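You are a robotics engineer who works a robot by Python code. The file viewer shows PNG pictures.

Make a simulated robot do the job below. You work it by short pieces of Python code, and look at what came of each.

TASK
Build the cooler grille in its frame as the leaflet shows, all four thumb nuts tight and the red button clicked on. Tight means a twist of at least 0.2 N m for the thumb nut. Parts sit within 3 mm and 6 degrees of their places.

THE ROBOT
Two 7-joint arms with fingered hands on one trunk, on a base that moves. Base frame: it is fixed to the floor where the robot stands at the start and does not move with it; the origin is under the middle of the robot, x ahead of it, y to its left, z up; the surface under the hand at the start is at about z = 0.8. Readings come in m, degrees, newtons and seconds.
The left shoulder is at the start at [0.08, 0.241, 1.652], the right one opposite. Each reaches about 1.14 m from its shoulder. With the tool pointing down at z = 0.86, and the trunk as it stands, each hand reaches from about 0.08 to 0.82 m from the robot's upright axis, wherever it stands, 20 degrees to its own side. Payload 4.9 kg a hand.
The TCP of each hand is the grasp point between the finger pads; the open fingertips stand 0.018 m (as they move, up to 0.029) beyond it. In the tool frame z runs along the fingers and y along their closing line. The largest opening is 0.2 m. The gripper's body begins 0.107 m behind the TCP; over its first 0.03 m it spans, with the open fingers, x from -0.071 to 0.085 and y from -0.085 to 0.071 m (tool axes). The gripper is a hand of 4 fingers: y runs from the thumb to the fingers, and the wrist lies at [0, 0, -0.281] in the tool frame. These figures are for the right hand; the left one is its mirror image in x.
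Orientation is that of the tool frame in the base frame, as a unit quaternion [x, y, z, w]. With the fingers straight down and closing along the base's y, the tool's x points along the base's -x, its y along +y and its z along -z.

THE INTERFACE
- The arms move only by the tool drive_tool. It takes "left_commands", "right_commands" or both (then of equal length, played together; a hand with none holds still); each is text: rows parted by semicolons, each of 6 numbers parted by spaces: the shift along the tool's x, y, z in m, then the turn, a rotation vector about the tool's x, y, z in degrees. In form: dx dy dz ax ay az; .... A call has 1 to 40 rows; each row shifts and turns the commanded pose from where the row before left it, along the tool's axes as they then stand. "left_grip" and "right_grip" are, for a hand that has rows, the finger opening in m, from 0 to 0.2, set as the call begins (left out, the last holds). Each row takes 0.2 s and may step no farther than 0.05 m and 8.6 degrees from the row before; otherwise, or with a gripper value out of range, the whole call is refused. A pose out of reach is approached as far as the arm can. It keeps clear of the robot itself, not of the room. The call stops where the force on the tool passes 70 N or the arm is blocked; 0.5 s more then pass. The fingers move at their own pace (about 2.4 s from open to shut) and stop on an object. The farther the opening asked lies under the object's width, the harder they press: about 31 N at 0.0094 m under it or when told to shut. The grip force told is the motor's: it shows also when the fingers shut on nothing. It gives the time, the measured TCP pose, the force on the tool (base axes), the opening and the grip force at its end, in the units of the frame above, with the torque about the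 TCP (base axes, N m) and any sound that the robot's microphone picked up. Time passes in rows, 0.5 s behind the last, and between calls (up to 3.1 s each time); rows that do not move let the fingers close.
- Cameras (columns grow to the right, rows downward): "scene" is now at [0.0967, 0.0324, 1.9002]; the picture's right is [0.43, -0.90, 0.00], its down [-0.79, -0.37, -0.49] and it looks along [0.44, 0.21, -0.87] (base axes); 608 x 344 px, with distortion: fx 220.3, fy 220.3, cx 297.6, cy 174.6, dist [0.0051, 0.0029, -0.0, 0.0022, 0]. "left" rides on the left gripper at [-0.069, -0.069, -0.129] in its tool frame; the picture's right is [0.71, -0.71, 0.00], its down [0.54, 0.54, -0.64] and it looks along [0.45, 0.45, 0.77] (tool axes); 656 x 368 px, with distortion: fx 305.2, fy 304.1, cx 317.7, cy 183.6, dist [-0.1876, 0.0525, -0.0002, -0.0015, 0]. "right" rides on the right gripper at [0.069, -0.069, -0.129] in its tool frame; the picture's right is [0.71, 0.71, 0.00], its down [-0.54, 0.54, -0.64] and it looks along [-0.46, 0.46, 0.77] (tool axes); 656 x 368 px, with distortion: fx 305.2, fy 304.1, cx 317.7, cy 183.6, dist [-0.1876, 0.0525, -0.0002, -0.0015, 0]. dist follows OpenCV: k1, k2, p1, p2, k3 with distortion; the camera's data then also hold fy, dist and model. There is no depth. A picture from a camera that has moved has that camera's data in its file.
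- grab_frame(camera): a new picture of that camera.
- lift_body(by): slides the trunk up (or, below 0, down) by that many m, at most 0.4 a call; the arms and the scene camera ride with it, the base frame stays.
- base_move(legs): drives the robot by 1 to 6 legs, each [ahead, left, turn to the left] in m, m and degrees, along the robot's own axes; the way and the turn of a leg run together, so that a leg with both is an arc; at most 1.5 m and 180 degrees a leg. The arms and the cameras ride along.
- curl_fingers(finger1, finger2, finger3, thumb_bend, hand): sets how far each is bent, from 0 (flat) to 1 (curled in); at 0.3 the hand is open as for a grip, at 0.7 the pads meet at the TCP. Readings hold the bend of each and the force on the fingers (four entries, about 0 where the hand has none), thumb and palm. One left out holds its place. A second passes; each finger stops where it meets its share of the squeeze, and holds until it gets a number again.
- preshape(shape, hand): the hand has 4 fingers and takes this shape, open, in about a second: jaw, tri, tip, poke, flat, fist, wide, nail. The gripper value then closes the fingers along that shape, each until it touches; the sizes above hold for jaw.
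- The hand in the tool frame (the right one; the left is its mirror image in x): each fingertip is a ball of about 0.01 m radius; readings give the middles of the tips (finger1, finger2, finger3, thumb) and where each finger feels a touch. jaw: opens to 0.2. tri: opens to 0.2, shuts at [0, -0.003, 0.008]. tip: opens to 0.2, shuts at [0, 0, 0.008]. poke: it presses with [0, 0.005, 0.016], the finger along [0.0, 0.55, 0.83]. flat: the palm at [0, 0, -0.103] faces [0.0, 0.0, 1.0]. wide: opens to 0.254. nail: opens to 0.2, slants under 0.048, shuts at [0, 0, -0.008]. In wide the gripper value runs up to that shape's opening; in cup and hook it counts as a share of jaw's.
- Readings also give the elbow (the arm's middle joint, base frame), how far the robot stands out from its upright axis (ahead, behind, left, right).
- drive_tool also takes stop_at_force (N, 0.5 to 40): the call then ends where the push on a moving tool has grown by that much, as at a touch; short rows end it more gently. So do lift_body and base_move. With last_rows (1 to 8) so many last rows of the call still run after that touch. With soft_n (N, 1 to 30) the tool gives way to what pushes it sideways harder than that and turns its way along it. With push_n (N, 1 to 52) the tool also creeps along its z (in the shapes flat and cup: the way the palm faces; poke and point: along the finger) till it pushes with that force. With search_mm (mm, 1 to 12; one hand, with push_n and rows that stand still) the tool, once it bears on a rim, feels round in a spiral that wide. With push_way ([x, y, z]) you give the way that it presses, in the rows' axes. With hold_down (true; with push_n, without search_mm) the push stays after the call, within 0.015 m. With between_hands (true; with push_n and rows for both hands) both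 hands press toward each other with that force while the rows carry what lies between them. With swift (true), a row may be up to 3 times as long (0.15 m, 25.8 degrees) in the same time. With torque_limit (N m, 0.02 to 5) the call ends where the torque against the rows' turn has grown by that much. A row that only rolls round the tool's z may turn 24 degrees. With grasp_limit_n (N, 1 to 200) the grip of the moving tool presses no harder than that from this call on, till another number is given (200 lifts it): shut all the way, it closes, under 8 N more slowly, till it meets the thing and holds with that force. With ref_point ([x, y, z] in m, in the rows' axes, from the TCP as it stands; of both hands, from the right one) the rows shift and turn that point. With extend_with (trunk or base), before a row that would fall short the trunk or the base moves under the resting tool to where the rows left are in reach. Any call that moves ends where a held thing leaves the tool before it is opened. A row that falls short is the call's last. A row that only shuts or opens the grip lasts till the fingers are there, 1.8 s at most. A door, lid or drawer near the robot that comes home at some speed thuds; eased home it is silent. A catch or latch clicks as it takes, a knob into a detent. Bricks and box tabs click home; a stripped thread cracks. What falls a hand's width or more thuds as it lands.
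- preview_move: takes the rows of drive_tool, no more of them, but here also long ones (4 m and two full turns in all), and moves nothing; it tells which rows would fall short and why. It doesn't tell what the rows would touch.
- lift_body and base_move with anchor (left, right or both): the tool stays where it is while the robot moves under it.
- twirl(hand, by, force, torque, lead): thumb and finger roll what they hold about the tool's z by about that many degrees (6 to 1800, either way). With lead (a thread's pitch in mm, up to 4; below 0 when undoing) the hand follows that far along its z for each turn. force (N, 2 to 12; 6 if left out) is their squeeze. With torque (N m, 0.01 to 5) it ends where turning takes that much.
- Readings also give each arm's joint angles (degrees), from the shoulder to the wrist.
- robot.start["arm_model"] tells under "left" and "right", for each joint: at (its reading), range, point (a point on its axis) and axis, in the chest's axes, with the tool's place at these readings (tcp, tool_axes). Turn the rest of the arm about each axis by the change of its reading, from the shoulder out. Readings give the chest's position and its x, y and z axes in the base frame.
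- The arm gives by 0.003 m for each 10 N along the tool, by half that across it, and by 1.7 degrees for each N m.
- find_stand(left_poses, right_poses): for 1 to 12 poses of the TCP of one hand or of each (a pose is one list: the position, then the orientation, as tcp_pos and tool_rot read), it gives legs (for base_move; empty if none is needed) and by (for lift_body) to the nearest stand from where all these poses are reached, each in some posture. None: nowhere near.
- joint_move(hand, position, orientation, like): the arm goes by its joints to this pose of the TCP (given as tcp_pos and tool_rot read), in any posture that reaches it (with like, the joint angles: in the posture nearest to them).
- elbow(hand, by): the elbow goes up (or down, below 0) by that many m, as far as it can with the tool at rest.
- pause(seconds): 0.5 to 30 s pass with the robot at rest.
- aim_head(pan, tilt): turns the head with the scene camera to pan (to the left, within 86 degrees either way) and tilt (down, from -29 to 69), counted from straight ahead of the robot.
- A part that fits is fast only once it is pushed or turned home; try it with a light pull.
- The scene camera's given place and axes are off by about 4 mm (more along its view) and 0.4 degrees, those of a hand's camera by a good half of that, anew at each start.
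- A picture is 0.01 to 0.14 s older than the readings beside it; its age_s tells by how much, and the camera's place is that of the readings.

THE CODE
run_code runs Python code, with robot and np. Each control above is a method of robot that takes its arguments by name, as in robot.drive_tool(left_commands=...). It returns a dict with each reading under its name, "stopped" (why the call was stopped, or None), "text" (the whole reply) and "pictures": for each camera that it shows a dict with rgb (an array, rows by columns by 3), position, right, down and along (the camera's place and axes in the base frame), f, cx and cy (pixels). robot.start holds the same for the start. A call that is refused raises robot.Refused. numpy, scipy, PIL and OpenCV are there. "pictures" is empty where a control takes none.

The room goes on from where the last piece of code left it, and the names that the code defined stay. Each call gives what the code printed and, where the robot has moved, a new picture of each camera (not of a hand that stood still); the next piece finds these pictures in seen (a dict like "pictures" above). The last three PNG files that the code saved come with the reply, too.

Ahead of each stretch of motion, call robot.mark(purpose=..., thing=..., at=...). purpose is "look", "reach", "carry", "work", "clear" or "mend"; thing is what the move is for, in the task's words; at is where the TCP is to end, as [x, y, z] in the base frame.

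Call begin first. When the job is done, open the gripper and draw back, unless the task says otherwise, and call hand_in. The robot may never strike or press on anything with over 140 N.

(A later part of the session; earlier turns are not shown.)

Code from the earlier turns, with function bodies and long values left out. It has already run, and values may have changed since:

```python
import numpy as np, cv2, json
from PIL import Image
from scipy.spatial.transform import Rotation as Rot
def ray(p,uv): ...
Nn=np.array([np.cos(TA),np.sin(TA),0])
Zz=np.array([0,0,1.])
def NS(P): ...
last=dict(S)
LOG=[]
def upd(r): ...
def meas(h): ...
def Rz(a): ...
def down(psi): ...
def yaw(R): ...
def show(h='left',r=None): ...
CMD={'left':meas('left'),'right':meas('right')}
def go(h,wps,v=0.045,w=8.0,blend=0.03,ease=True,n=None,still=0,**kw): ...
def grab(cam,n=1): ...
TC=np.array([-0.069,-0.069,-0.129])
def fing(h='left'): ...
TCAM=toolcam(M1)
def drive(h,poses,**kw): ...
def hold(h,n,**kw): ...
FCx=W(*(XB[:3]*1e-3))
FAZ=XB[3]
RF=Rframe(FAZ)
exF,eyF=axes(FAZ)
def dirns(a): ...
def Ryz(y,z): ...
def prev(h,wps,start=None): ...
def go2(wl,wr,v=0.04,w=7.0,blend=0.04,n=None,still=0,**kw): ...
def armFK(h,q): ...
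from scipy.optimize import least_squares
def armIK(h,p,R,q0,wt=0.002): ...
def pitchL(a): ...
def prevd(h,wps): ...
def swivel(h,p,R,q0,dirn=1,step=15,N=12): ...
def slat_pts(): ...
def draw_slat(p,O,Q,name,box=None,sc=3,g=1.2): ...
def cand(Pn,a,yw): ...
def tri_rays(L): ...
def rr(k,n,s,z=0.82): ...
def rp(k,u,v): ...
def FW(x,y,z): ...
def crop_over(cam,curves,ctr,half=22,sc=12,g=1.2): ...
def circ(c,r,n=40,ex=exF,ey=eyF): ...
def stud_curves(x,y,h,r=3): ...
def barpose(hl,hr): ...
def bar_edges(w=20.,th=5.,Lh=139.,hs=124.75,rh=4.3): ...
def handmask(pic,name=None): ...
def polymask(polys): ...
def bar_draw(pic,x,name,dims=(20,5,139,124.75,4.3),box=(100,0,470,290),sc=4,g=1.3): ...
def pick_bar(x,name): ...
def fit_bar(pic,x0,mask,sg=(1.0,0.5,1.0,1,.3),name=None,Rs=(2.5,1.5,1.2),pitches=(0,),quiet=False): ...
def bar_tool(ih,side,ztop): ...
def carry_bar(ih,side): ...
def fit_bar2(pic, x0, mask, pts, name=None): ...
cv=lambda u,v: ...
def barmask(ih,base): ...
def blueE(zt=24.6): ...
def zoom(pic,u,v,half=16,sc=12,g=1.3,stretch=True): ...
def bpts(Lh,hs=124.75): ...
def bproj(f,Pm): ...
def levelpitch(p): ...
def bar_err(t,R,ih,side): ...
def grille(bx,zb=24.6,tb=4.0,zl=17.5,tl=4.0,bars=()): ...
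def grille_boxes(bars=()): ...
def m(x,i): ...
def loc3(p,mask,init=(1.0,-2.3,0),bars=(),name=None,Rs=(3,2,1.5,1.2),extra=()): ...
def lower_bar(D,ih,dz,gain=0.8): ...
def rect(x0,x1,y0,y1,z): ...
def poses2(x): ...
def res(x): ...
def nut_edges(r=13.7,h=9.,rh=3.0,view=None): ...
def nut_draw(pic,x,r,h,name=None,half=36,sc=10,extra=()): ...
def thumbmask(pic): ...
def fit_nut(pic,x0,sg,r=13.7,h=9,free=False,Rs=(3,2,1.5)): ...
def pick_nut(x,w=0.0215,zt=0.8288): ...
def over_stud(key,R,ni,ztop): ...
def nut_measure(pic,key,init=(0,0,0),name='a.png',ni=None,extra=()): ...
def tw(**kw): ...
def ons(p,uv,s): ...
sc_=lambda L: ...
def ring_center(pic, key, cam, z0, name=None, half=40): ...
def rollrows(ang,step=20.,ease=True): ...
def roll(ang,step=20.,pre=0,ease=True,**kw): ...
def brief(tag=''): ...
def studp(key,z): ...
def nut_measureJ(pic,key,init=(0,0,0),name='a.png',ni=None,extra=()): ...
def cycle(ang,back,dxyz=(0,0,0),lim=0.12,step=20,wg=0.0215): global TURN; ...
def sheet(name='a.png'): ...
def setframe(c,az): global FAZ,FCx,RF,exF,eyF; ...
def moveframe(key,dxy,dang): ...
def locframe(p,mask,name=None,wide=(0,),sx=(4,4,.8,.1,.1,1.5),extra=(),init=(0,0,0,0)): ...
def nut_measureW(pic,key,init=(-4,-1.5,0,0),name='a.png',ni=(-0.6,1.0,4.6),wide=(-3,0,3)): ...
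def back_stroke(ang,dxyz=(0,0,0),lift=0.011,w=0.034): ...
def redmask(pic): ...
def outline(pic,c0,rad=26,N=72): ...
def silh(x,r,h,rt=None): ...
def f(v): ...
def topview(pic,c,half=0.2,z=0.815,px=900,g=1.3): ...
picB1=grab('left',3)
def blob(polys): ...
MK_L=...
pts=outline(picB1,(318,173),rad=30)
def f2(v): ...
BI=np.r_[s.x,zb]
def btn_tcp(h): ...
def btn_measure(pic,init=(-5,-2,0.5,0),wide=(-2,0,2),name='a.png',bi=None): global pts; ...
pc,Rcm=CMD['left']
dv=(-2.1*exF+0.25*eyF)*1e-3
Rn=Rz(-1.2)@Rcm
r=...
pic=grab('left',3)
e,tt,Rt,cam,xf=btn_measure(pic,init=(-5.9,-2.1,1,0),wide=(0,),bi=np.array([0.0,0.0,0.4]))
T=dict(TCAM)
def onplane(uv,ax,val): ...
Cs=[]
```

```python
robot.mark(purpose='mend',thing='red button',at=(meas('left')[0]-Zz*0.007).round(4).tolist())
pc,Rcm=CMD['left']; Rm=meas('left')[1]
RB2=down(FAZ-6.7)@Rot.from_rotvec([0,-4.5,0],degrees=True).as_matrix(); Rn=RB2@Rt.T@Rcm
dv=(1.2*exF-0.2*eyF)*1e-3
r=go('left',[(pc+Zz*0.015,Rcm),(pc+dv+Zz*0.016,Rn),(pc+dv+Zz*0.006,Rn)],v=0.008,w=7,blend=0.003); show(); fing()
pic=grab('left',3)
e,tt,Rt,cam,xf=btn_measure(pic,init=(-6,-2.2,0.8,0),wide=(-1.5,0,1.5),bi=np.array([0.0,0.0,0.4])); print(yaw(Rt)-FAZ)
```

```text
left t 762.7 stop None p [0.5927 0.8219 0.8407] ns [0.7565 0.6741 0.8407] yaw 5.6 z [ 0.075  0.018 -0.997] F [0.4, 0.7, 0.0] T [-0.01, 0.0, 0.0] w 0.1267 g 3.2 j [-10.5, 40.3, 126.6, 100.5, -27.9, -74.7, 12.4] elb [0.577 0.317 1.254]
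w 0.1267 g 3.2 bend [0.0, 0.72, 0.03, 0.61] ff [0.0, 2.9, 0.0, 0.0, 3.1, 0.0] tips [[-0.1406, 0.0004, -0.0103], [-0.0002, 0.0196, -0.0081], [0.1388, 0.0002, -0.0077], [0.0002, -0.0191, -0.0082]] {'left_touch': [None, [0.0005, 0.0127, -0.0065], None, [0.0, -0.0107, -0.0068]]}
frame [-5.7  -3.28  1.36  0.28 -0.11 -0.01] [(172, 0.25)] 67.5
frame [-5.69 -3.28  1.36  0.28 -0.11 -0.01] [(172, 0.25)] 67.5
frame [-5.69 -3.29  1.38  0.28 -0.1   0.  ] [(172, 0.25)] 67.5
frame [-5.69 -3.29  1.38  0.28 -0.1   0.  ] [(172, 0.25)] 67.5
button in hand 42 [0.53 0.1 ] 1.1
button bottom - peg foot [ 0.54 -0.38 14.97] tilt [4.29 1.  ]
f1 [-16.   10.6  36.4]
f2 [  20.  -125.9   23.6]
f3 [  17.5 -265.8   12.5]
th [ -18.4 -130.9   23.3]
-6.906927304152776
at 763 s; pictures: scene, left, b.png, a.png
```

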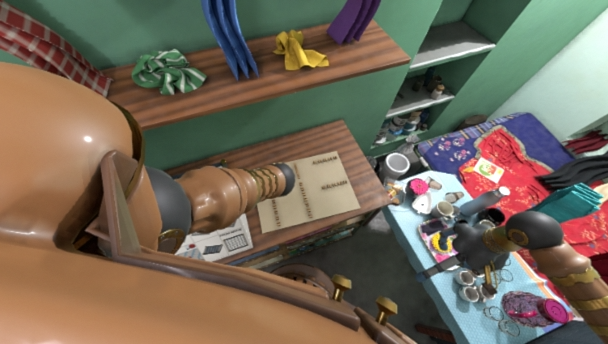

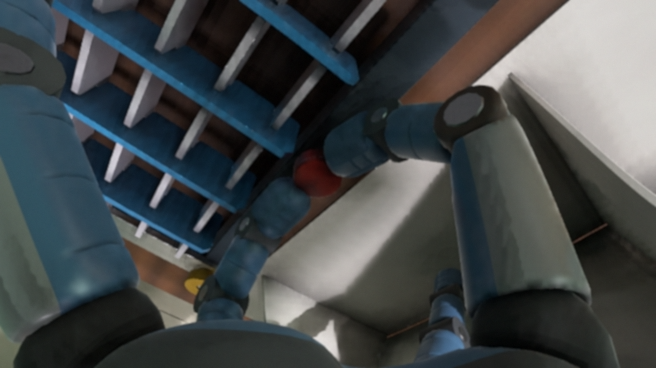

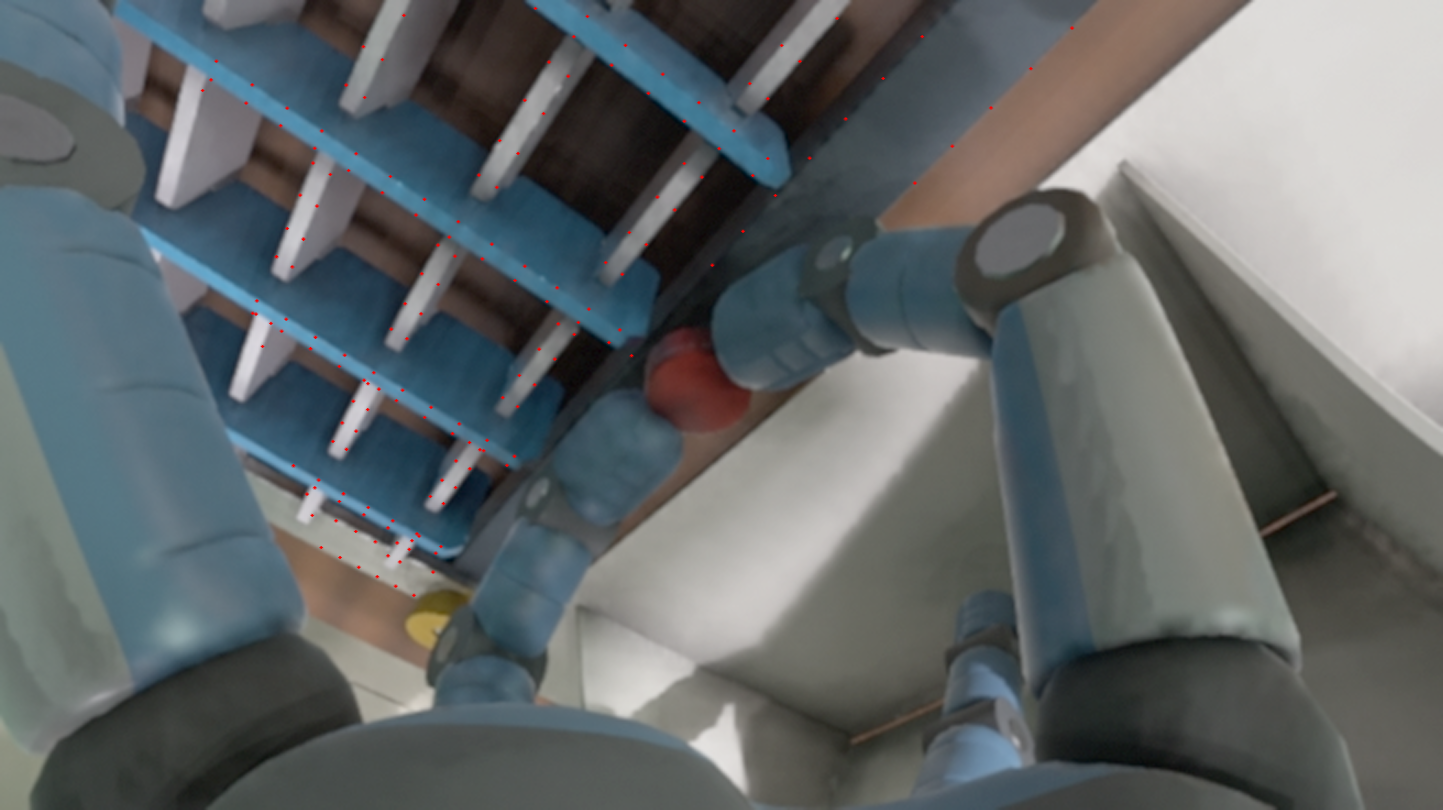

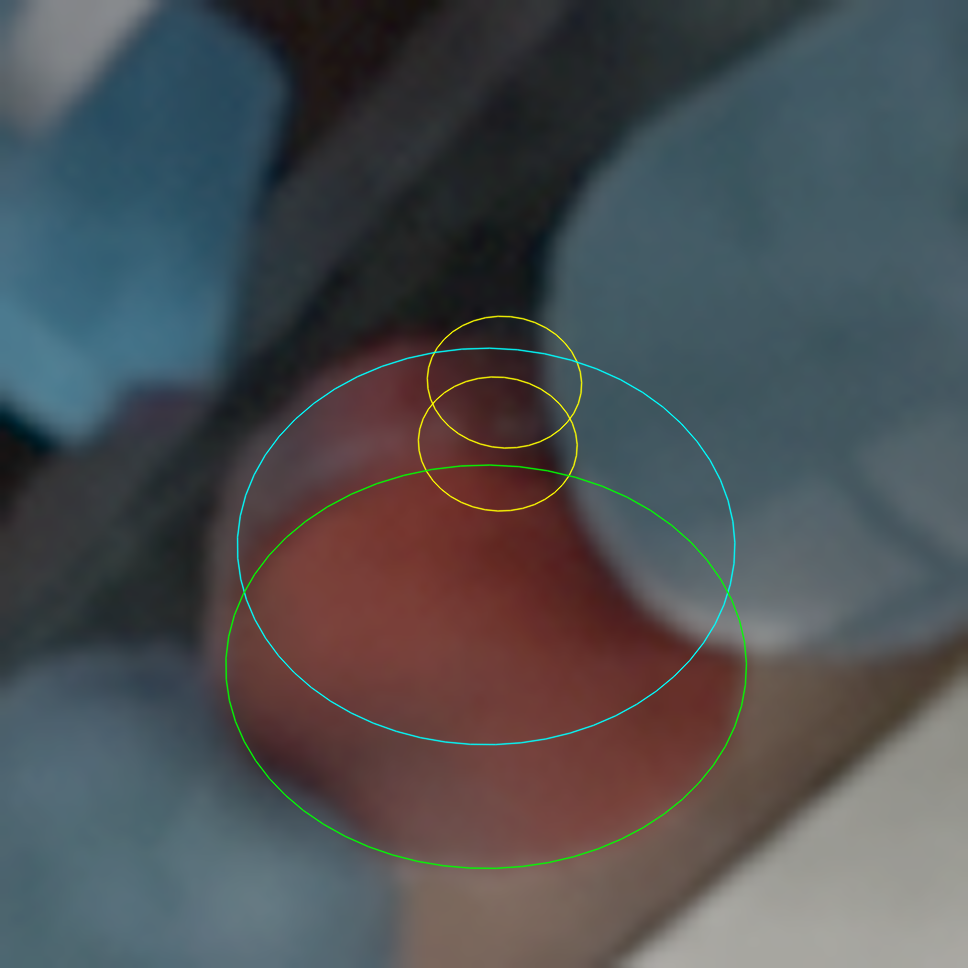

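```python
robot.mark(purpose='carry',thing='red button',at=(meas('left')[0]-Zz*0.013).round(4).tolist())
pc,Rcm=CMD['left']; dv=(-0.2*exF-0.2*eyF)*1e-3
poses=[(pc+dv*min(1,k/2)-Zz*z*1e-3,Rcm) for k,z in enumerate([3,6,7.5,8.5,9.5,10.5,11.5,12.5,13.5,14.5,15.5],1)]
r=drive('left',poses,stop_at_force=2.2); show(); fing(); print(LOG[-1].get('heard'))
pic=grab('left',3)
e,tt,Rt,cam,xf=btn_measure(pic,init=(-5.7,-2.8,1.0,0),wide=(-1,0,1),bi=np.array([-0.76,-0.23,0.4]))
```

```text
left t 765.5 stop stopped in row 11 (left hand): the force on the tool changed by as much as was asked; the commanded pose now lies on the row's line, as far along as the tool got p [0.5929 0.8218 0.8266] ns [0.7567 0.674  0.8266] yaw 5.6 z [ 0.075  0.018 -0.997] F [1.9, -1.4, 1.2] T [0.03, 0.02, 0.0] w 0.1267 g 4.3 j [-10.3, 39.6, 127.0, 98.5, -27.4, -73.1, 12.6] elb [0.576 0.32  1.248]
w 0.1267 g 4.3 bend [0.0, 0.72, 0.03, 0.61] ff [0.0, 2.9, 0.1, 0.0, 4.3, 0.1] tips [[-0.1406, 0.0004, -0.0103], [-0.0002, 0.0196, -0.0081], [0.1388, 0.0002, -0.0077], [0.0002, -0.0191, -0.0082]] {'left_touch': [None, [0.001, 0.012, -0.007], None, [-0.0003, -0.0123, -0.0072]]}
None
frame [-5.88 -3.93  0.34  0.14  0.    0.01] [(148, 0.22)] 60.4
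frame [-5.88 -3.93  0.34  0.14  0.    0.01] [(148, 0.22)] 60.4
frame [-5.88 -3.93  0.34  0.14  0.    0.01] [(148, 0.22)] 60.4
frame [-5.88 -3.92  0.34  0.15 -0.    0.01] [(147, 0.21)] 60.3
button in hand 30 [-0.26  0.2 ] 0.56
button bottom - peg foot [-0.4  -0.33  1.02] tilt [4.23 0.92]
f1 [-16.7  10.   22.2]
f2 [  19.4 -126.5    9.6]
f3 [  16.9 -266.4   -1.4]
th [ -19.  -131.6    9.4]
at 765 s; pictures: scene, left, b.png, a.png
```

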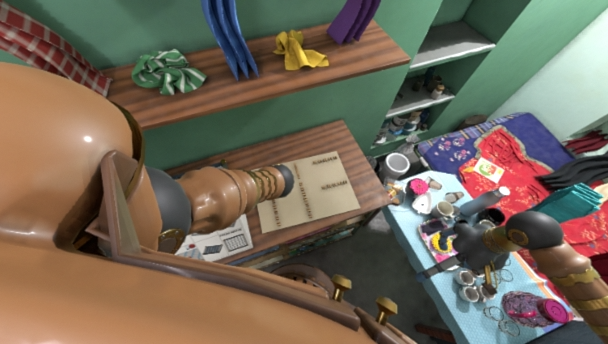

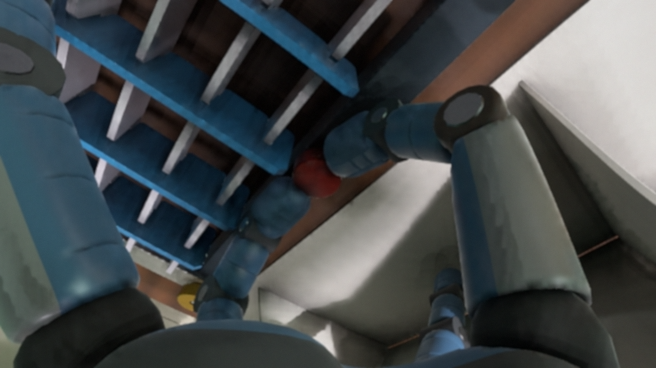

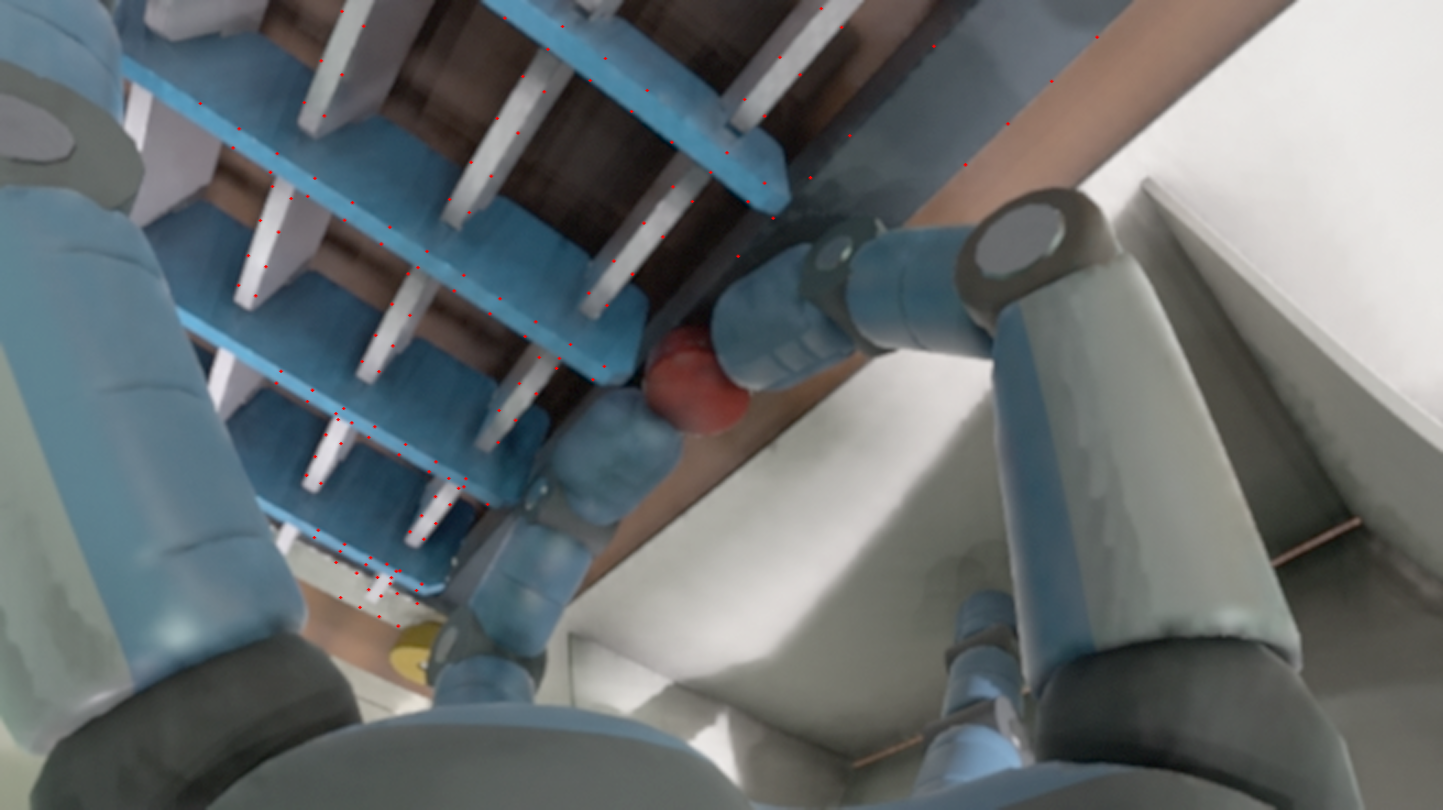

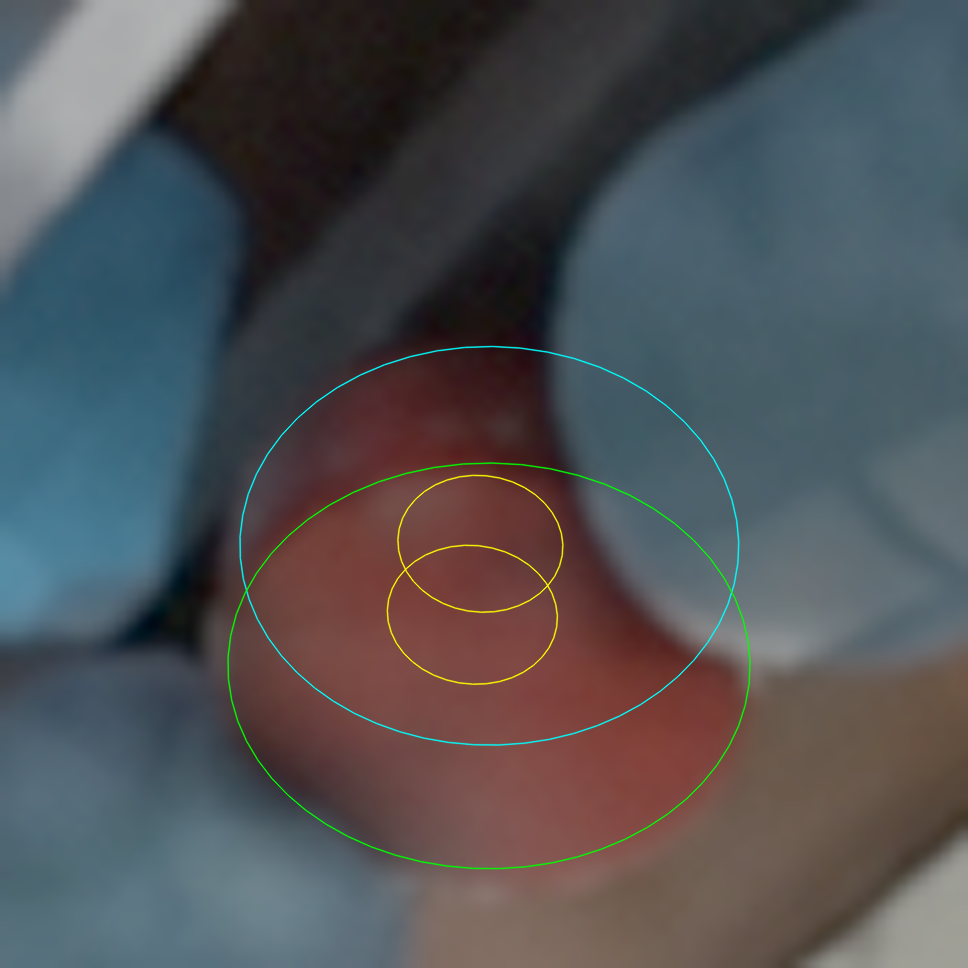

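```python
pc,Rcm=CMD['left']; dv=np.array([0.0007,-0.0005,0])
robot.mark(purpose='clear',thing='red button',at=(meas('left')[0]+Zz*0.06).round(4).tolist())
r=drive('left',[(pc+dv,Rcm),(pc+dv,Rcm),(pc+dv+Zz*0.001,Rcm),(pc+dv+Zz*0.005,Rcm),(pc+dv+Zz*0.014,Rcm),(pc+dv+Zz*0.026,Rcm)],left_grip=0.031,grasp_limit_n=200); show(); fing()
pic=grab('left',3); picR=pic
(tt,Rt),cam,xf=locframe(pic,MK_L,'b.png',wide=(-1,0,1),init=(-5.8,-3.3,0.8,0),sx=(3,3,.8,.1,.1,.3))
Cs=[(circ(FW(0,-127.4,z),0.0122),c_) for z,c_ in ((0,(0,255,255)),(9.3,(0,255,0)))]
Image.fromarray(crop_over(cam,Cs,FW(0,-127.4,5),40,12,2.0)).save('a.png')
```

```text
left t 768.0 stop None p [0.5931 0.8222 0.8522] ns [0.757  0.6743 0.8522] yaw 5.6 z [ 0.075  0.018 -0.997] F [0.1, -0.2, 0.1] T [0.01, -0.03, 0.0] w 0.0312 g 0.1 j [-10.9, 40.9, 126.4, 102.3, -28.3, -76.0, 12.1] elb [0.578 0.311 1.254]
w 0.0312 g 0.1 bend [0.0, 0.7, 0.0, 0.59] ff [0.0, 0.0, 0.1, 0.0, 0.0, 0.1] tips [[-0.1454, 0.0, -0.0119], [-0.0001, 0.0252, -0.0088], [0.1457, 0.0004, -0.0129], [0.0, -0.0253, -0.008]] {}
frame [-6.29 -2.97  0.55  0.22 -0.05  0.02] [(193, 0.25)] 75.2
frame [-6.29 -2.97  0.55  0.22 -0.05  0.02] [(193, 0.25)] 75.2
frame [-6.29 -2.97  0.55  0.22 -0.05  0.02] [(193, 0.25)] 75.2
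frame [-6.29 -2.97  0.55  0.22 -0.05  0.02] [(193, 0.25)] 75.2
at 768 s; pictures: scene, left, b.png, a.png
```

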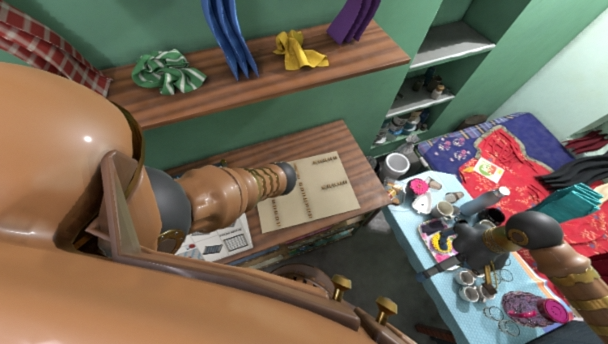

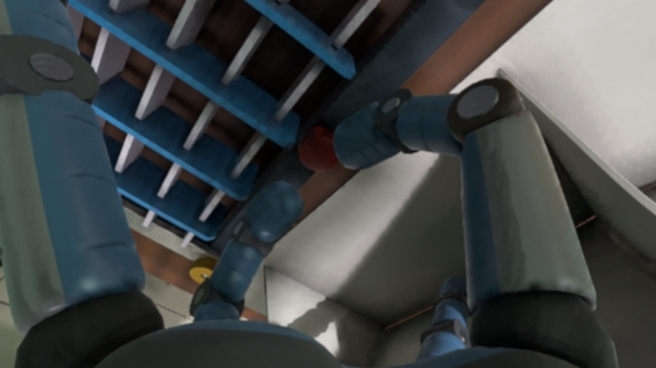

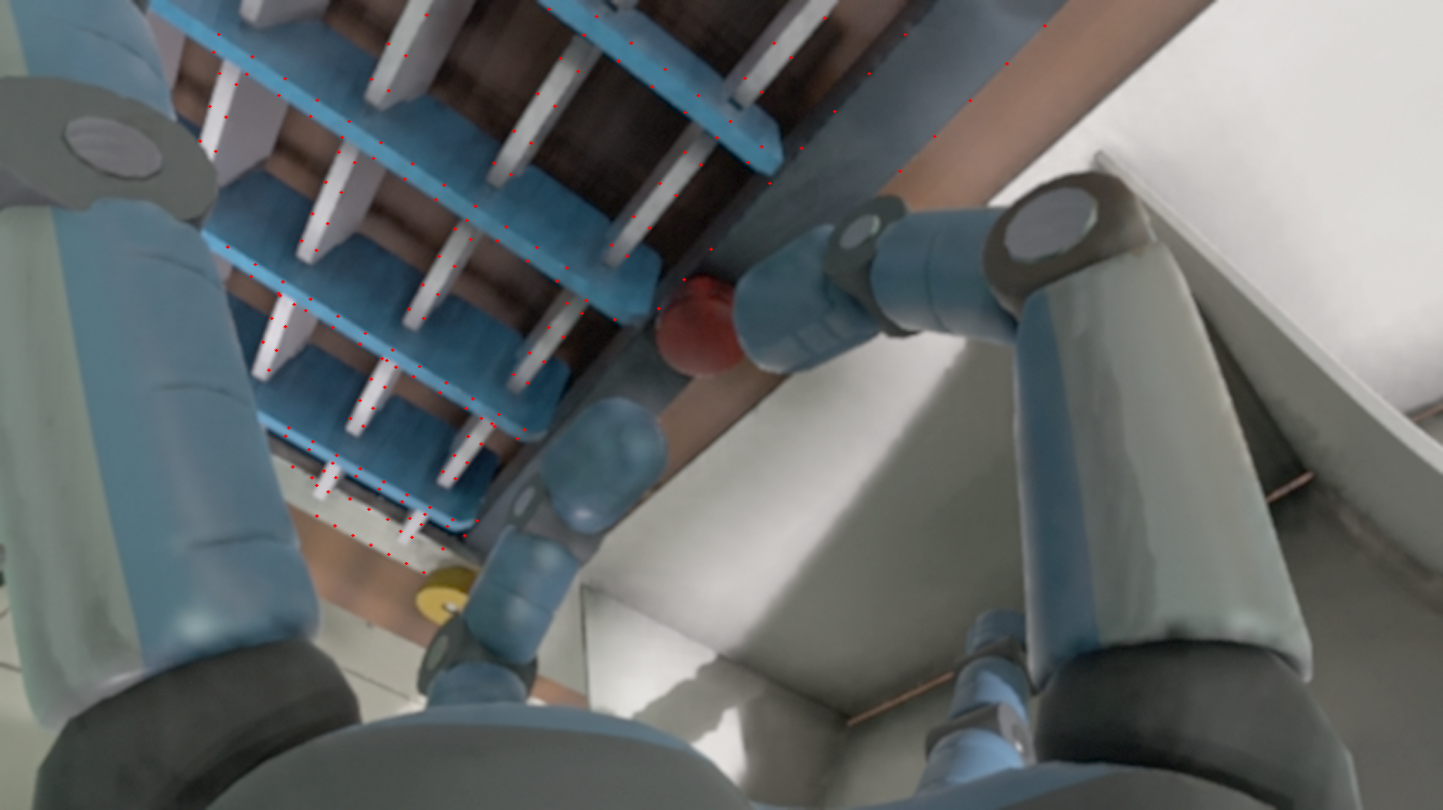

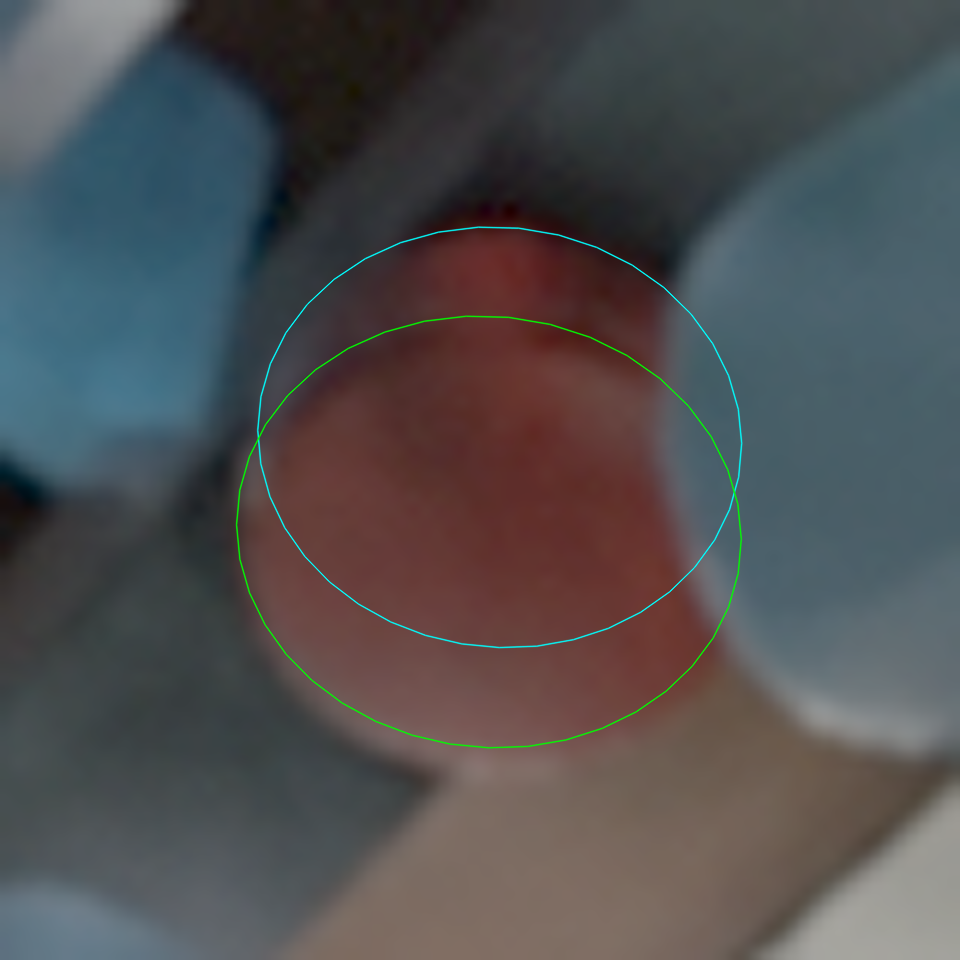

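```python
BTN=meas('left')[0]+Rt@( (FW(0,-127.4,0)-tt)@Rt ); print('peg foot in readings',BTN, NS(BTN))
RP=down(FAZ-3)@Rot.from_rotvec([18,0,0],degrees=True).as_matrix(); print('finger dir',RP@np.array([0,0.55,0.83]))
robot.mark(purpose='reach',thing='red button',at=[round(BTN[0],4),round(BTN[1],4),0.852])
pc,Rcm=CMD['left']; pm,Rm=meas('left'); CMD['left']=(pm,Rm)
top=np.r_[BTN[:2],0.895]+Nn*0.008
r=go('left',[(pm+Zz*0.022,Rm),(top,down(FAZ-3))],blend=0.01,v=0.025); show()
r=upd(robot.preshape(shape='poke',hand='left')); fing(); show()
pic=grab('left',3)
```

```text
peg foot in readings [0.59319492 0.82317284 0.8247097 ] [0.75730104 0.67526948 0.8247097 ]
finger dir [-0.04571858  0.2626476  -0.95933626]
left t 769.2 stop None p [0.6009 0.8233 0.8948] ns [0.7649 0.6737 0.8948] yaw 10.1 z [ 0.002 -0.004 -1.   ] F [0.3, -1.3, -0.2] T [-0.01, -0.02, 0.02] w 0.0312 g 0.0 j [-7.8, 43.6, 120.9, 105.2, -36.4, -81.6, 17.8] elb [0.602 0.309 1.27 ]
w 0.0 g 0.1 bend [0.75, 0.76, 0.76, 0.82] ff [0.1, 0.0, 0.0, 0.0, 0.0, 0.0] tips [[-0.0321, 0.0001, -0.0365], [-0.0005, 0.0327, -0.0379], [0.0329, -0.0001, -0.0378], [0.0001, 0.0052, 0.0058]] {}
left t 770.8 stop None p [0.6007 0.8232 0.8948] ns [0.7646 0.6737 0.8948] yaw 10.1 z [ 0.002 -0.004 -1.   ] F [0.3, -0.3, 0.6] T [0.02, 0.03, 0.03] w 0.0 g 0.1 j [-7.8, 43.6, 120.9, 105.2, -36.4, -81.5, 17.8] elb [0.602 0.31  1.274]
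at 771 s; pictures: scene, left
```

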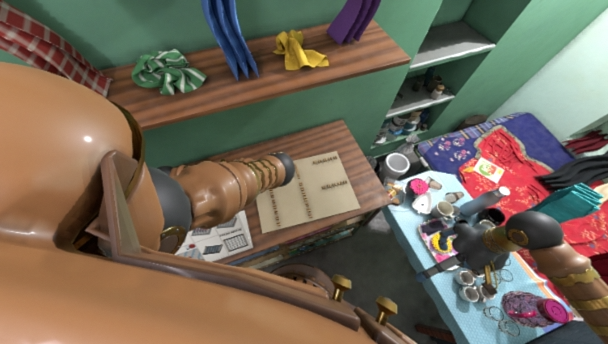

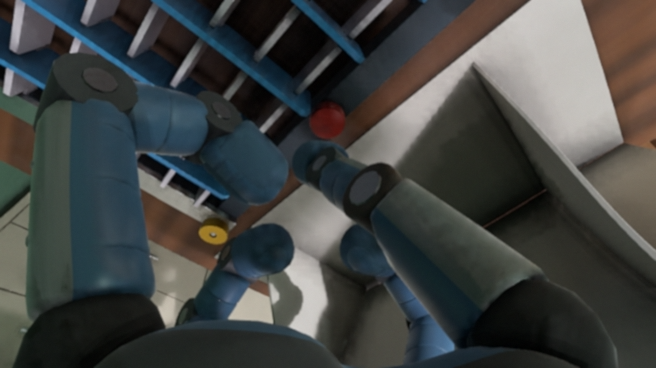

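```python
tip=np.array([0.0,0.0052,0.0058])
def poke_tcp(z): return np.r_[BTN[:2],z]-Nn*0.0005-RP@tip
pm,Rm=meas('left'); CMD['left']=(pm,Rm)
r=go('left',[(poke_tcp(0.868),RP),(poke_tcp(0.855),RP)],v=0.02,w=6,blend=0.006); show()
pm,Rm=meas('left'); c=pm+Rm@tip; print('tip - button',((c-BTN)@RF*1e3).round(1))
pic=grab('left',3)
MK_P=cv2.dilate(thumbmask(pic).astype(np.uint8)*0,np.ones((3,3),np.uint8))>0
MK_P=blob([[(np.array(p)*2.5).tolist() for p in P] for P in ([(35,60),(130,60),(235,95),(292,165),(275,205),(245,210),(190,160),(140,160),(160,320),(185,315),(250,222),(295,230),(290,265),(240,320),(390,320),(385,280),(340,260),(345,228),(365,222),(295,180),(292,145),(335,138),(400,168),(550,280),(620,368),(10,368)],)])
(tt,Rt),cam,xf=locframe(pic,MK_P,'b.png',wide=(-2,0,2),init=(-5.8,-3,0.8,0),sx=(3,3,.8,.1,.1,.3))
ct=((tt+Rt@tip-FW(0,-127.4,0))@RF*1e3); print('tip - peg foot by camera',ct.round(1))
```

```text
left t 772.5 stop None p [0.5932 0.8221 0.8634] ns [0.7571 0.6742 0.8634] yaw 9.6 z [ 0.055 -0.305 -0.951] F [-0.1, 0.5, 0.9] T [0.0, 0.01, -0.01] w 0.0 g 0.1 j [8.0, 39.5, 115.6, 93.9, -32.0, -95.0, 11.5] elb [0.635 0.387 1.254]
tip - button [ 2.1 -0.  31.6]
frame [-7.44 -4.92 -0.29  0.09 -0.07 -0.02] [(124, 0.22)] 49.9
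frame [-7.44 -4.9  -0.32  0.09 -0.08 -0.03] [(126, 0.22)] 49.7
frame [-7.44 -4.89 -0.33  0.09 -0.08 -0.04] [(126, 0.22)] 49.7
frame [-7.44 -4.89 -0.32  0.09 -0.08 -0.04] [(126, 0.22)] 49.7
tip - peg foot by camera [ 2.5  0.1 30.5]
at 772 s; pictures: scene, left, b.png
```

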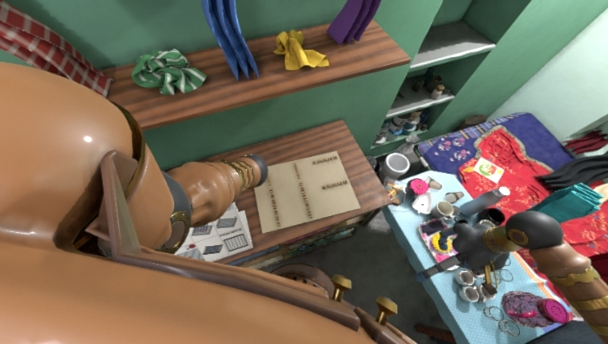

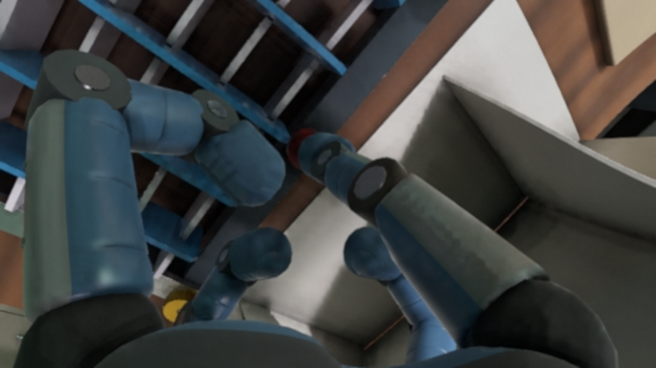

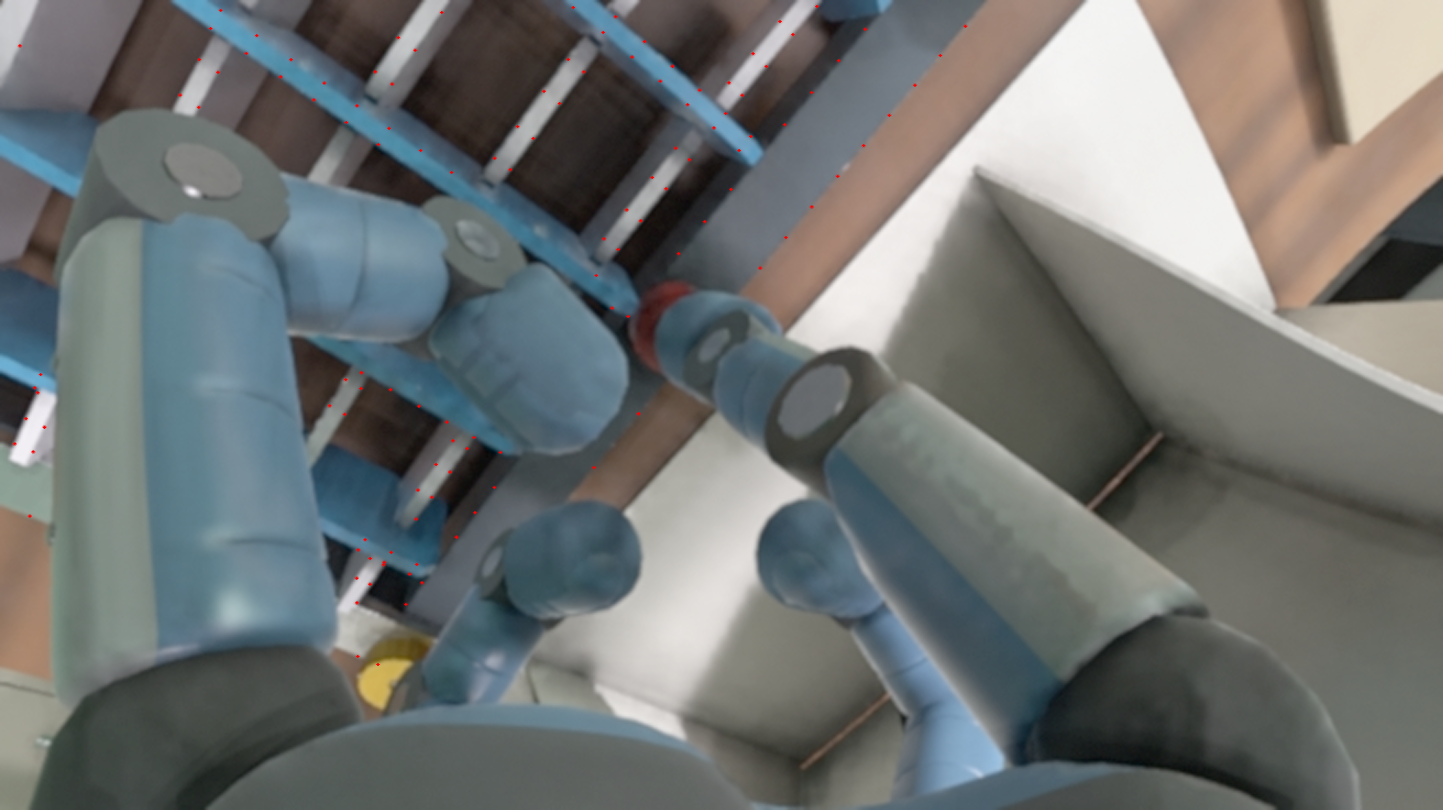

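```python
robot.mark(purpose='work',thing='red button',at=(meas('left')[0]-exF*0.003-Zz*0.012).round(4).tolist())
pc,Rcm=CMD['left']; dv=-exF*0.003
r=go('left',[(pc+dv-Zz*0.004,Rcm),(pc+dv-Zz*0.014,Rcm)],v=0.002,blend=0.001,ease=False,stop_at_force=3); show(); fing(); print(LOG[-1].get('heard'))
def tipz():
    pm,Rm=meas('left'); return ((pm+Rm@np.array(last['left_fingertips'][3])-BTN)@RF*1e3).round(1)
print('tip',tipz())
assert r['stopped']
pc,Rcm=CMD['left']
r=drive('left',[(pc-Zz*0.001*k,Rcm) for k in range(1,11)],stop_at_force=17); show(); fing(); print('tip',tipz()); print([l for l in r['text'].split('\n') if 'heard' in l or 'sound' in l or 'click' in l])
```

```text
left t 774.4 stop stopped in row 7 (left hand): the force on the tool changed by as much as was asked; the commanded pose now lies on the row's line, as far along as the tool got p [0.5947 0.8187 0.8544] ns [0.7578 0.6706 0.8544] yaw 9.6 z [ 0.055 -0.305 -0.951] F [0.9, 0.2, 0.6] T [-0.01, 0.04, 0.01] w 0.0 g 0.1 j [7.8, 39.2, 116.1, 92.8, -31.6, -93.8, 12.0] elb [0.633 0.39  1.252]
w 0.0 g 0.1 bend [0.75, 0.75, 0.75, 0.8] ff [0.0, 0.0, 0.0, 0.1, 0.7, 0.0] tips [[-0.0336, 0.0006, -0.0394], [-0.0003, 0.0334, -0.0392], [0.0341, 0.0006, -0.0386], [0.0002, -0.0001, 0.0073]] {'left_touch': [None, None, None, [0.0003, 0.0027, 0.0168]]}
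None
tip [-7.   0.2 22.8]
left t 776.6 stop stopped in row 9 (left hand): the force on the tool changed by as much as was asked; the commanded pose now lies on the row's line, as far along as the tool got p [0.5949 0.8185 0.8539] ns [0.758  0.6703 0.8539] yaw 9.5 z [ 0.059 -0.308 -0.95 ] F [-0.2, -0.1, 4.2] T [-0.03, 0.01, 0.03] w 0.0 g 0.0 j [7.9, 39.1, 116.0, 92.6, -31.5, -93.9, 12.0] elb [0.632 0.385 1.249]
w 0.0 g 0.0 bend [0.75, 0.75, 0.75, 0.79] ff [0.0, 0.0, 0.1, 0.0, 3.5, 0.0] tips [[-0.0336, 0.0006, -0.0394], [-0.0003, 0.0334, -0.0392], [0.0341, 0.0006, -0.0386], [0.0002, -0.0001, 0.0073]] {'left_touch': [None, None, None, [0.001, 0.0009, 0.0167]]}
tip [-7.3  0.3 22.3]
[]
at 777 s; pictures: scene, left
```

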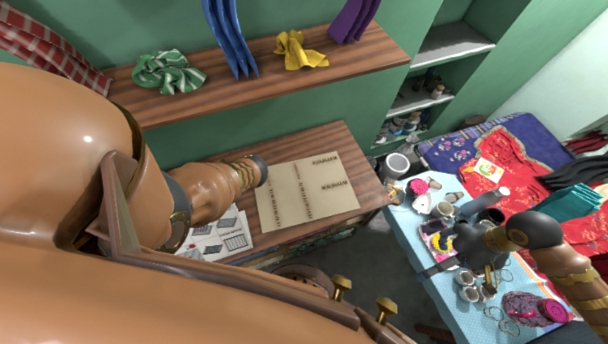

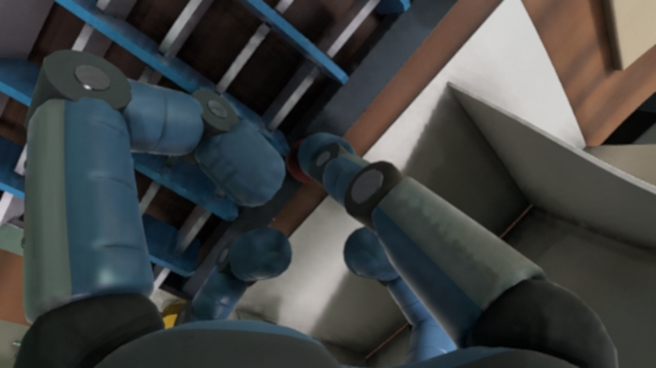

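```python
print([ (L.get('time_s'),L.get('heard')) for L in LOG if L.get('heard')][-8:]); print(r['text'][:300])
pc,Rcm=CMD['left']; pm=meas('left')[0]; dv=exF*0.0068-eyF*0.0002
r=drive('left',[(pc+Zz*0.003,Rcm),(pc+Zz*0.004+dv*0.6,Rcm),(pc+Zz*0.003+dv,Rcm)]); print('tip',tipz(),last['left_ft_force'])
pc,Rcm=CMD['left']
r=drive('left',[(pc-Zz*0.001*k,Rcm) for k in range(1,18)],stop_at_force=28); show(); fing(); print('tip',tipz()); print([l for l in r['text'].split('\n') if 'heard' in l or 'sound' in l or 'click' in l])
```

```text
[(235.9, 'thud'), (768.0, 'snap')]
time_s: 776.6
left_tcp_pos: [0.5949, 0.8185, 0.8539]
left_tool_rot: [-0.082, 0.984, -0.158, 0.017]
left_ft_force: [-0.2, -0.1, 4.2]
left_torque: [-0.03, 0.01, 0.03]
left_width: 0.0
left_grip_force: 0.0
left_shape: poke
left_bend: [0.75, 0.75, 0.75, 0.79]
left_finger forces: [0.0, 0.0, 0.1, 0.0, 3.5,
tip [-3.  -0.2 24.2] [0.8, -0.4, 1.5]
left t 780.7 stop stopped in row 13 (left hand): the force on the tool changed by as much as was asked; the commanded pose now lies on the row's line, as far along as the tool got p [0.5951 0.8243 0.8558] ns [0.7594 0.676  0.8558] yaw 9.5 z [ 0.054 -0.312 -0.948] F [1.4, 1.0, 3.5] T [0.01, -0.06, 0.01] w 0.0 g 0.0 j [9.3, 38.6, 114.6, 91.9, -31.6, -94.8, 12.0] elb [0.636 0.399 1.251]
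w 0.0 g 0.0 bend [0.75, 0.75, 0.75, 0.78] ff [0.0, 0.1, 0.0, 0.0, 4.2, 0.0] tips [[-0.0336, 0.0006, -0.0394], [-0.0003, 0.0334, -0.0392], [0.0341, 0.0006, -0.0386], [-0.0001, 0.0013, 0.0081]] {'left_touch': [None, None, None, [0.0015, -0.0016, 0.0189]]}
tip [-0.7  2.1 23. ]
[]
at 781 s; pictures: scene, left
```

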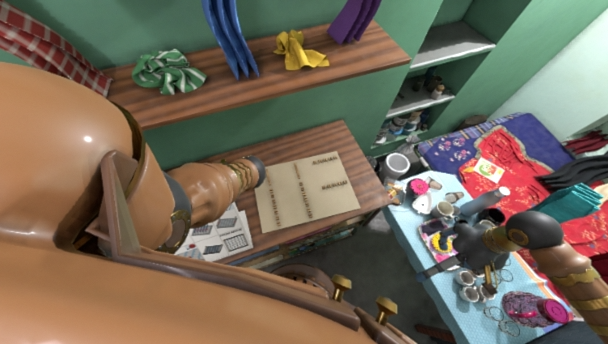

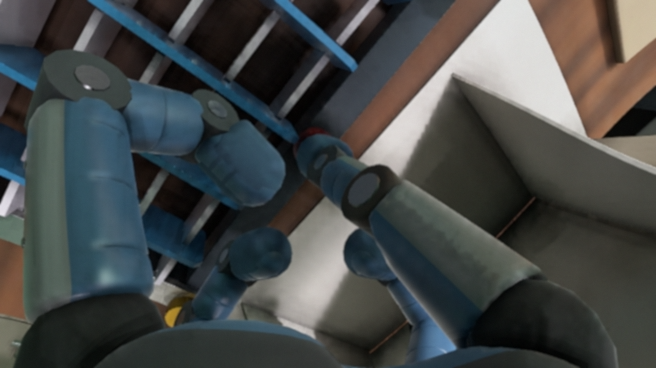

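```python
for L in LOG:
    if L.get('heard') and L.get('time_s',0)>700: print({k:v for k,v in L.items() if k in ('time_s','heard','stopped','left_ft_force')}); print(L.get('text','')[-500:] if 'text' in L else list(L.keys()))
```

```text
{'stopped': None, 'time_s': 768.0, 'left_ft_force': [0.1, -0.2, 0.1], 'heard': 'snap'}
, [0.0004, -0.0227, 0.0072]]
right_joint angles: [92.1, 62.8, -114.0, 132.9, 54.3, -92.7, -9.1]
right_elbow: [-0.1826, -0.152, 1.3904]
left joints allow a turn about the tool's z of: [220.0, -200.0]
trunk travel left (down, up): [-0.629, 0.211]
robot x, y, heading: [0.0776, 0.4385, -32.9]
stands out: [0.555, 0.3, 0.709, 0.725]
chest position: [0.0811, 0.4335, 1.6106]
chest axes: [[0.8396, -0.5432, -0.0025], [0.5432, 0.8396, 0.0008], [0.0017, -0.002, 1.0]]
head pan, tilt: [25.3, 60.4]
heard: snap
at 781 s; pictures: none, as the robot has not moved
```

```python
PB=np.array([0.5935,0.8214,0.8258])
robot.mark(purpose='reach',thing='red button',at=PB.round(4).tolist())
pm,Rm=meas('left'); CMD['left']=(pm,Rm)
r=go('left',[(pm+Zz*0.02,Rm),(PB+Zz*0.062,RB2)],blend=0.01,v=0.025,w=6); show()
r=upd(robot.preshape(shape='nail',hand='left'))
r=hold('left',1,left_grip=0.033); fing()
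pm,Rm=meas('left'); pc,Rcm=CMD['left']; Rn=RB2@Rm.T@Rcm
r=go('left',[(pc+PB+Zz*0.022-pm,Rn)],v=0.015); show()
pic=grab('left',3)
(tt,Rt),cam,xf=locframe(pic,MK_L,'b.png',wide=(-1,0,1),init=(-6,-3.2,0.6,0),sx=(3,3,.8,.1,.1,.3))
e=(tt+Rt@np.array([-0.76,-0.1,0.4])*1e-3-FW(0,-127.4,0))@RF*1e3; print('pinch - peg foot',e.round(2),'yaw',yaw(Rt)-FAZ)
Cs=[(circ(FW(0,-127.4,z),0.0122),c_) for z,c_ in ((0,(0,255,255)),(9.3,(0,255,0)))]
Image.fromarray(crop_over(cam,Cs,FW(0,-127.4,5),40,12,2.0)).save('a.png')
```

```text
left t 782.8 stop None p [0.5925 0.8209 0.885 ] ns [0.7561 0.6732 0.885 ] yaw 6.7 z [ 0.077  0.011 -0.997] F [0.2, -0.6, 0.1] T [-0.01, 0.01, 0.02] w 0.0 g 0.1 j [-10.7, 42.6, 125.5, 106.9, -29.3, -79.8, 11.5] elb [0.584 0.305 1.264]
w 0.0331 g 0.0 bend [0.0, 0.69, 0.0, 0.58] ff [0.1, 0.0, 0.0, 0.0, 0.0, 0.0] tips [[-0.1461, 0.0003, -0.0132], [0.0002, 0.0259, -0.0073], [0.1455, 0.0001, -0.0131], [-0.0001, -0.0268, -0.0084]] {}
left t 788.7 stop None p [0.5925 0.8215 0.8484] ns [0.7563 0.6738 0.8484] yaw 6.1 z [ 0.077  0.01  -0.997] F [0.0, -0.3, 0.0] T [0.05, 0.01, 0.01] w 0.0335 g 0.0 j [-10.0, 40.7, 126.3, 101.4, -28.1, -75.8, 12.2] elb [0.581 0.315 1.256]
frame [-5.73 -2.59 -0.36  0.16 -0.07  0.05] [(186, 0.24)] 72.7
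frame [-5.73 -2.59 -0.38  0.17 -0.07  0.05] [(187, 0.25)] 72.5
frame [-5.73 -2.59 -0.38  0.17 -0.07  0.05] [(187, 0.25)] 72.5
frame [-5.73 -2.59 -0.38  0.17 -0.07  0.05] [(187, 0.25)] 72.5
pinch - peg foot [ 0.76  0.33 22.19] yaw -6.487523175829039
at 789 s; pictures: scene, left, b.png, a.png
```

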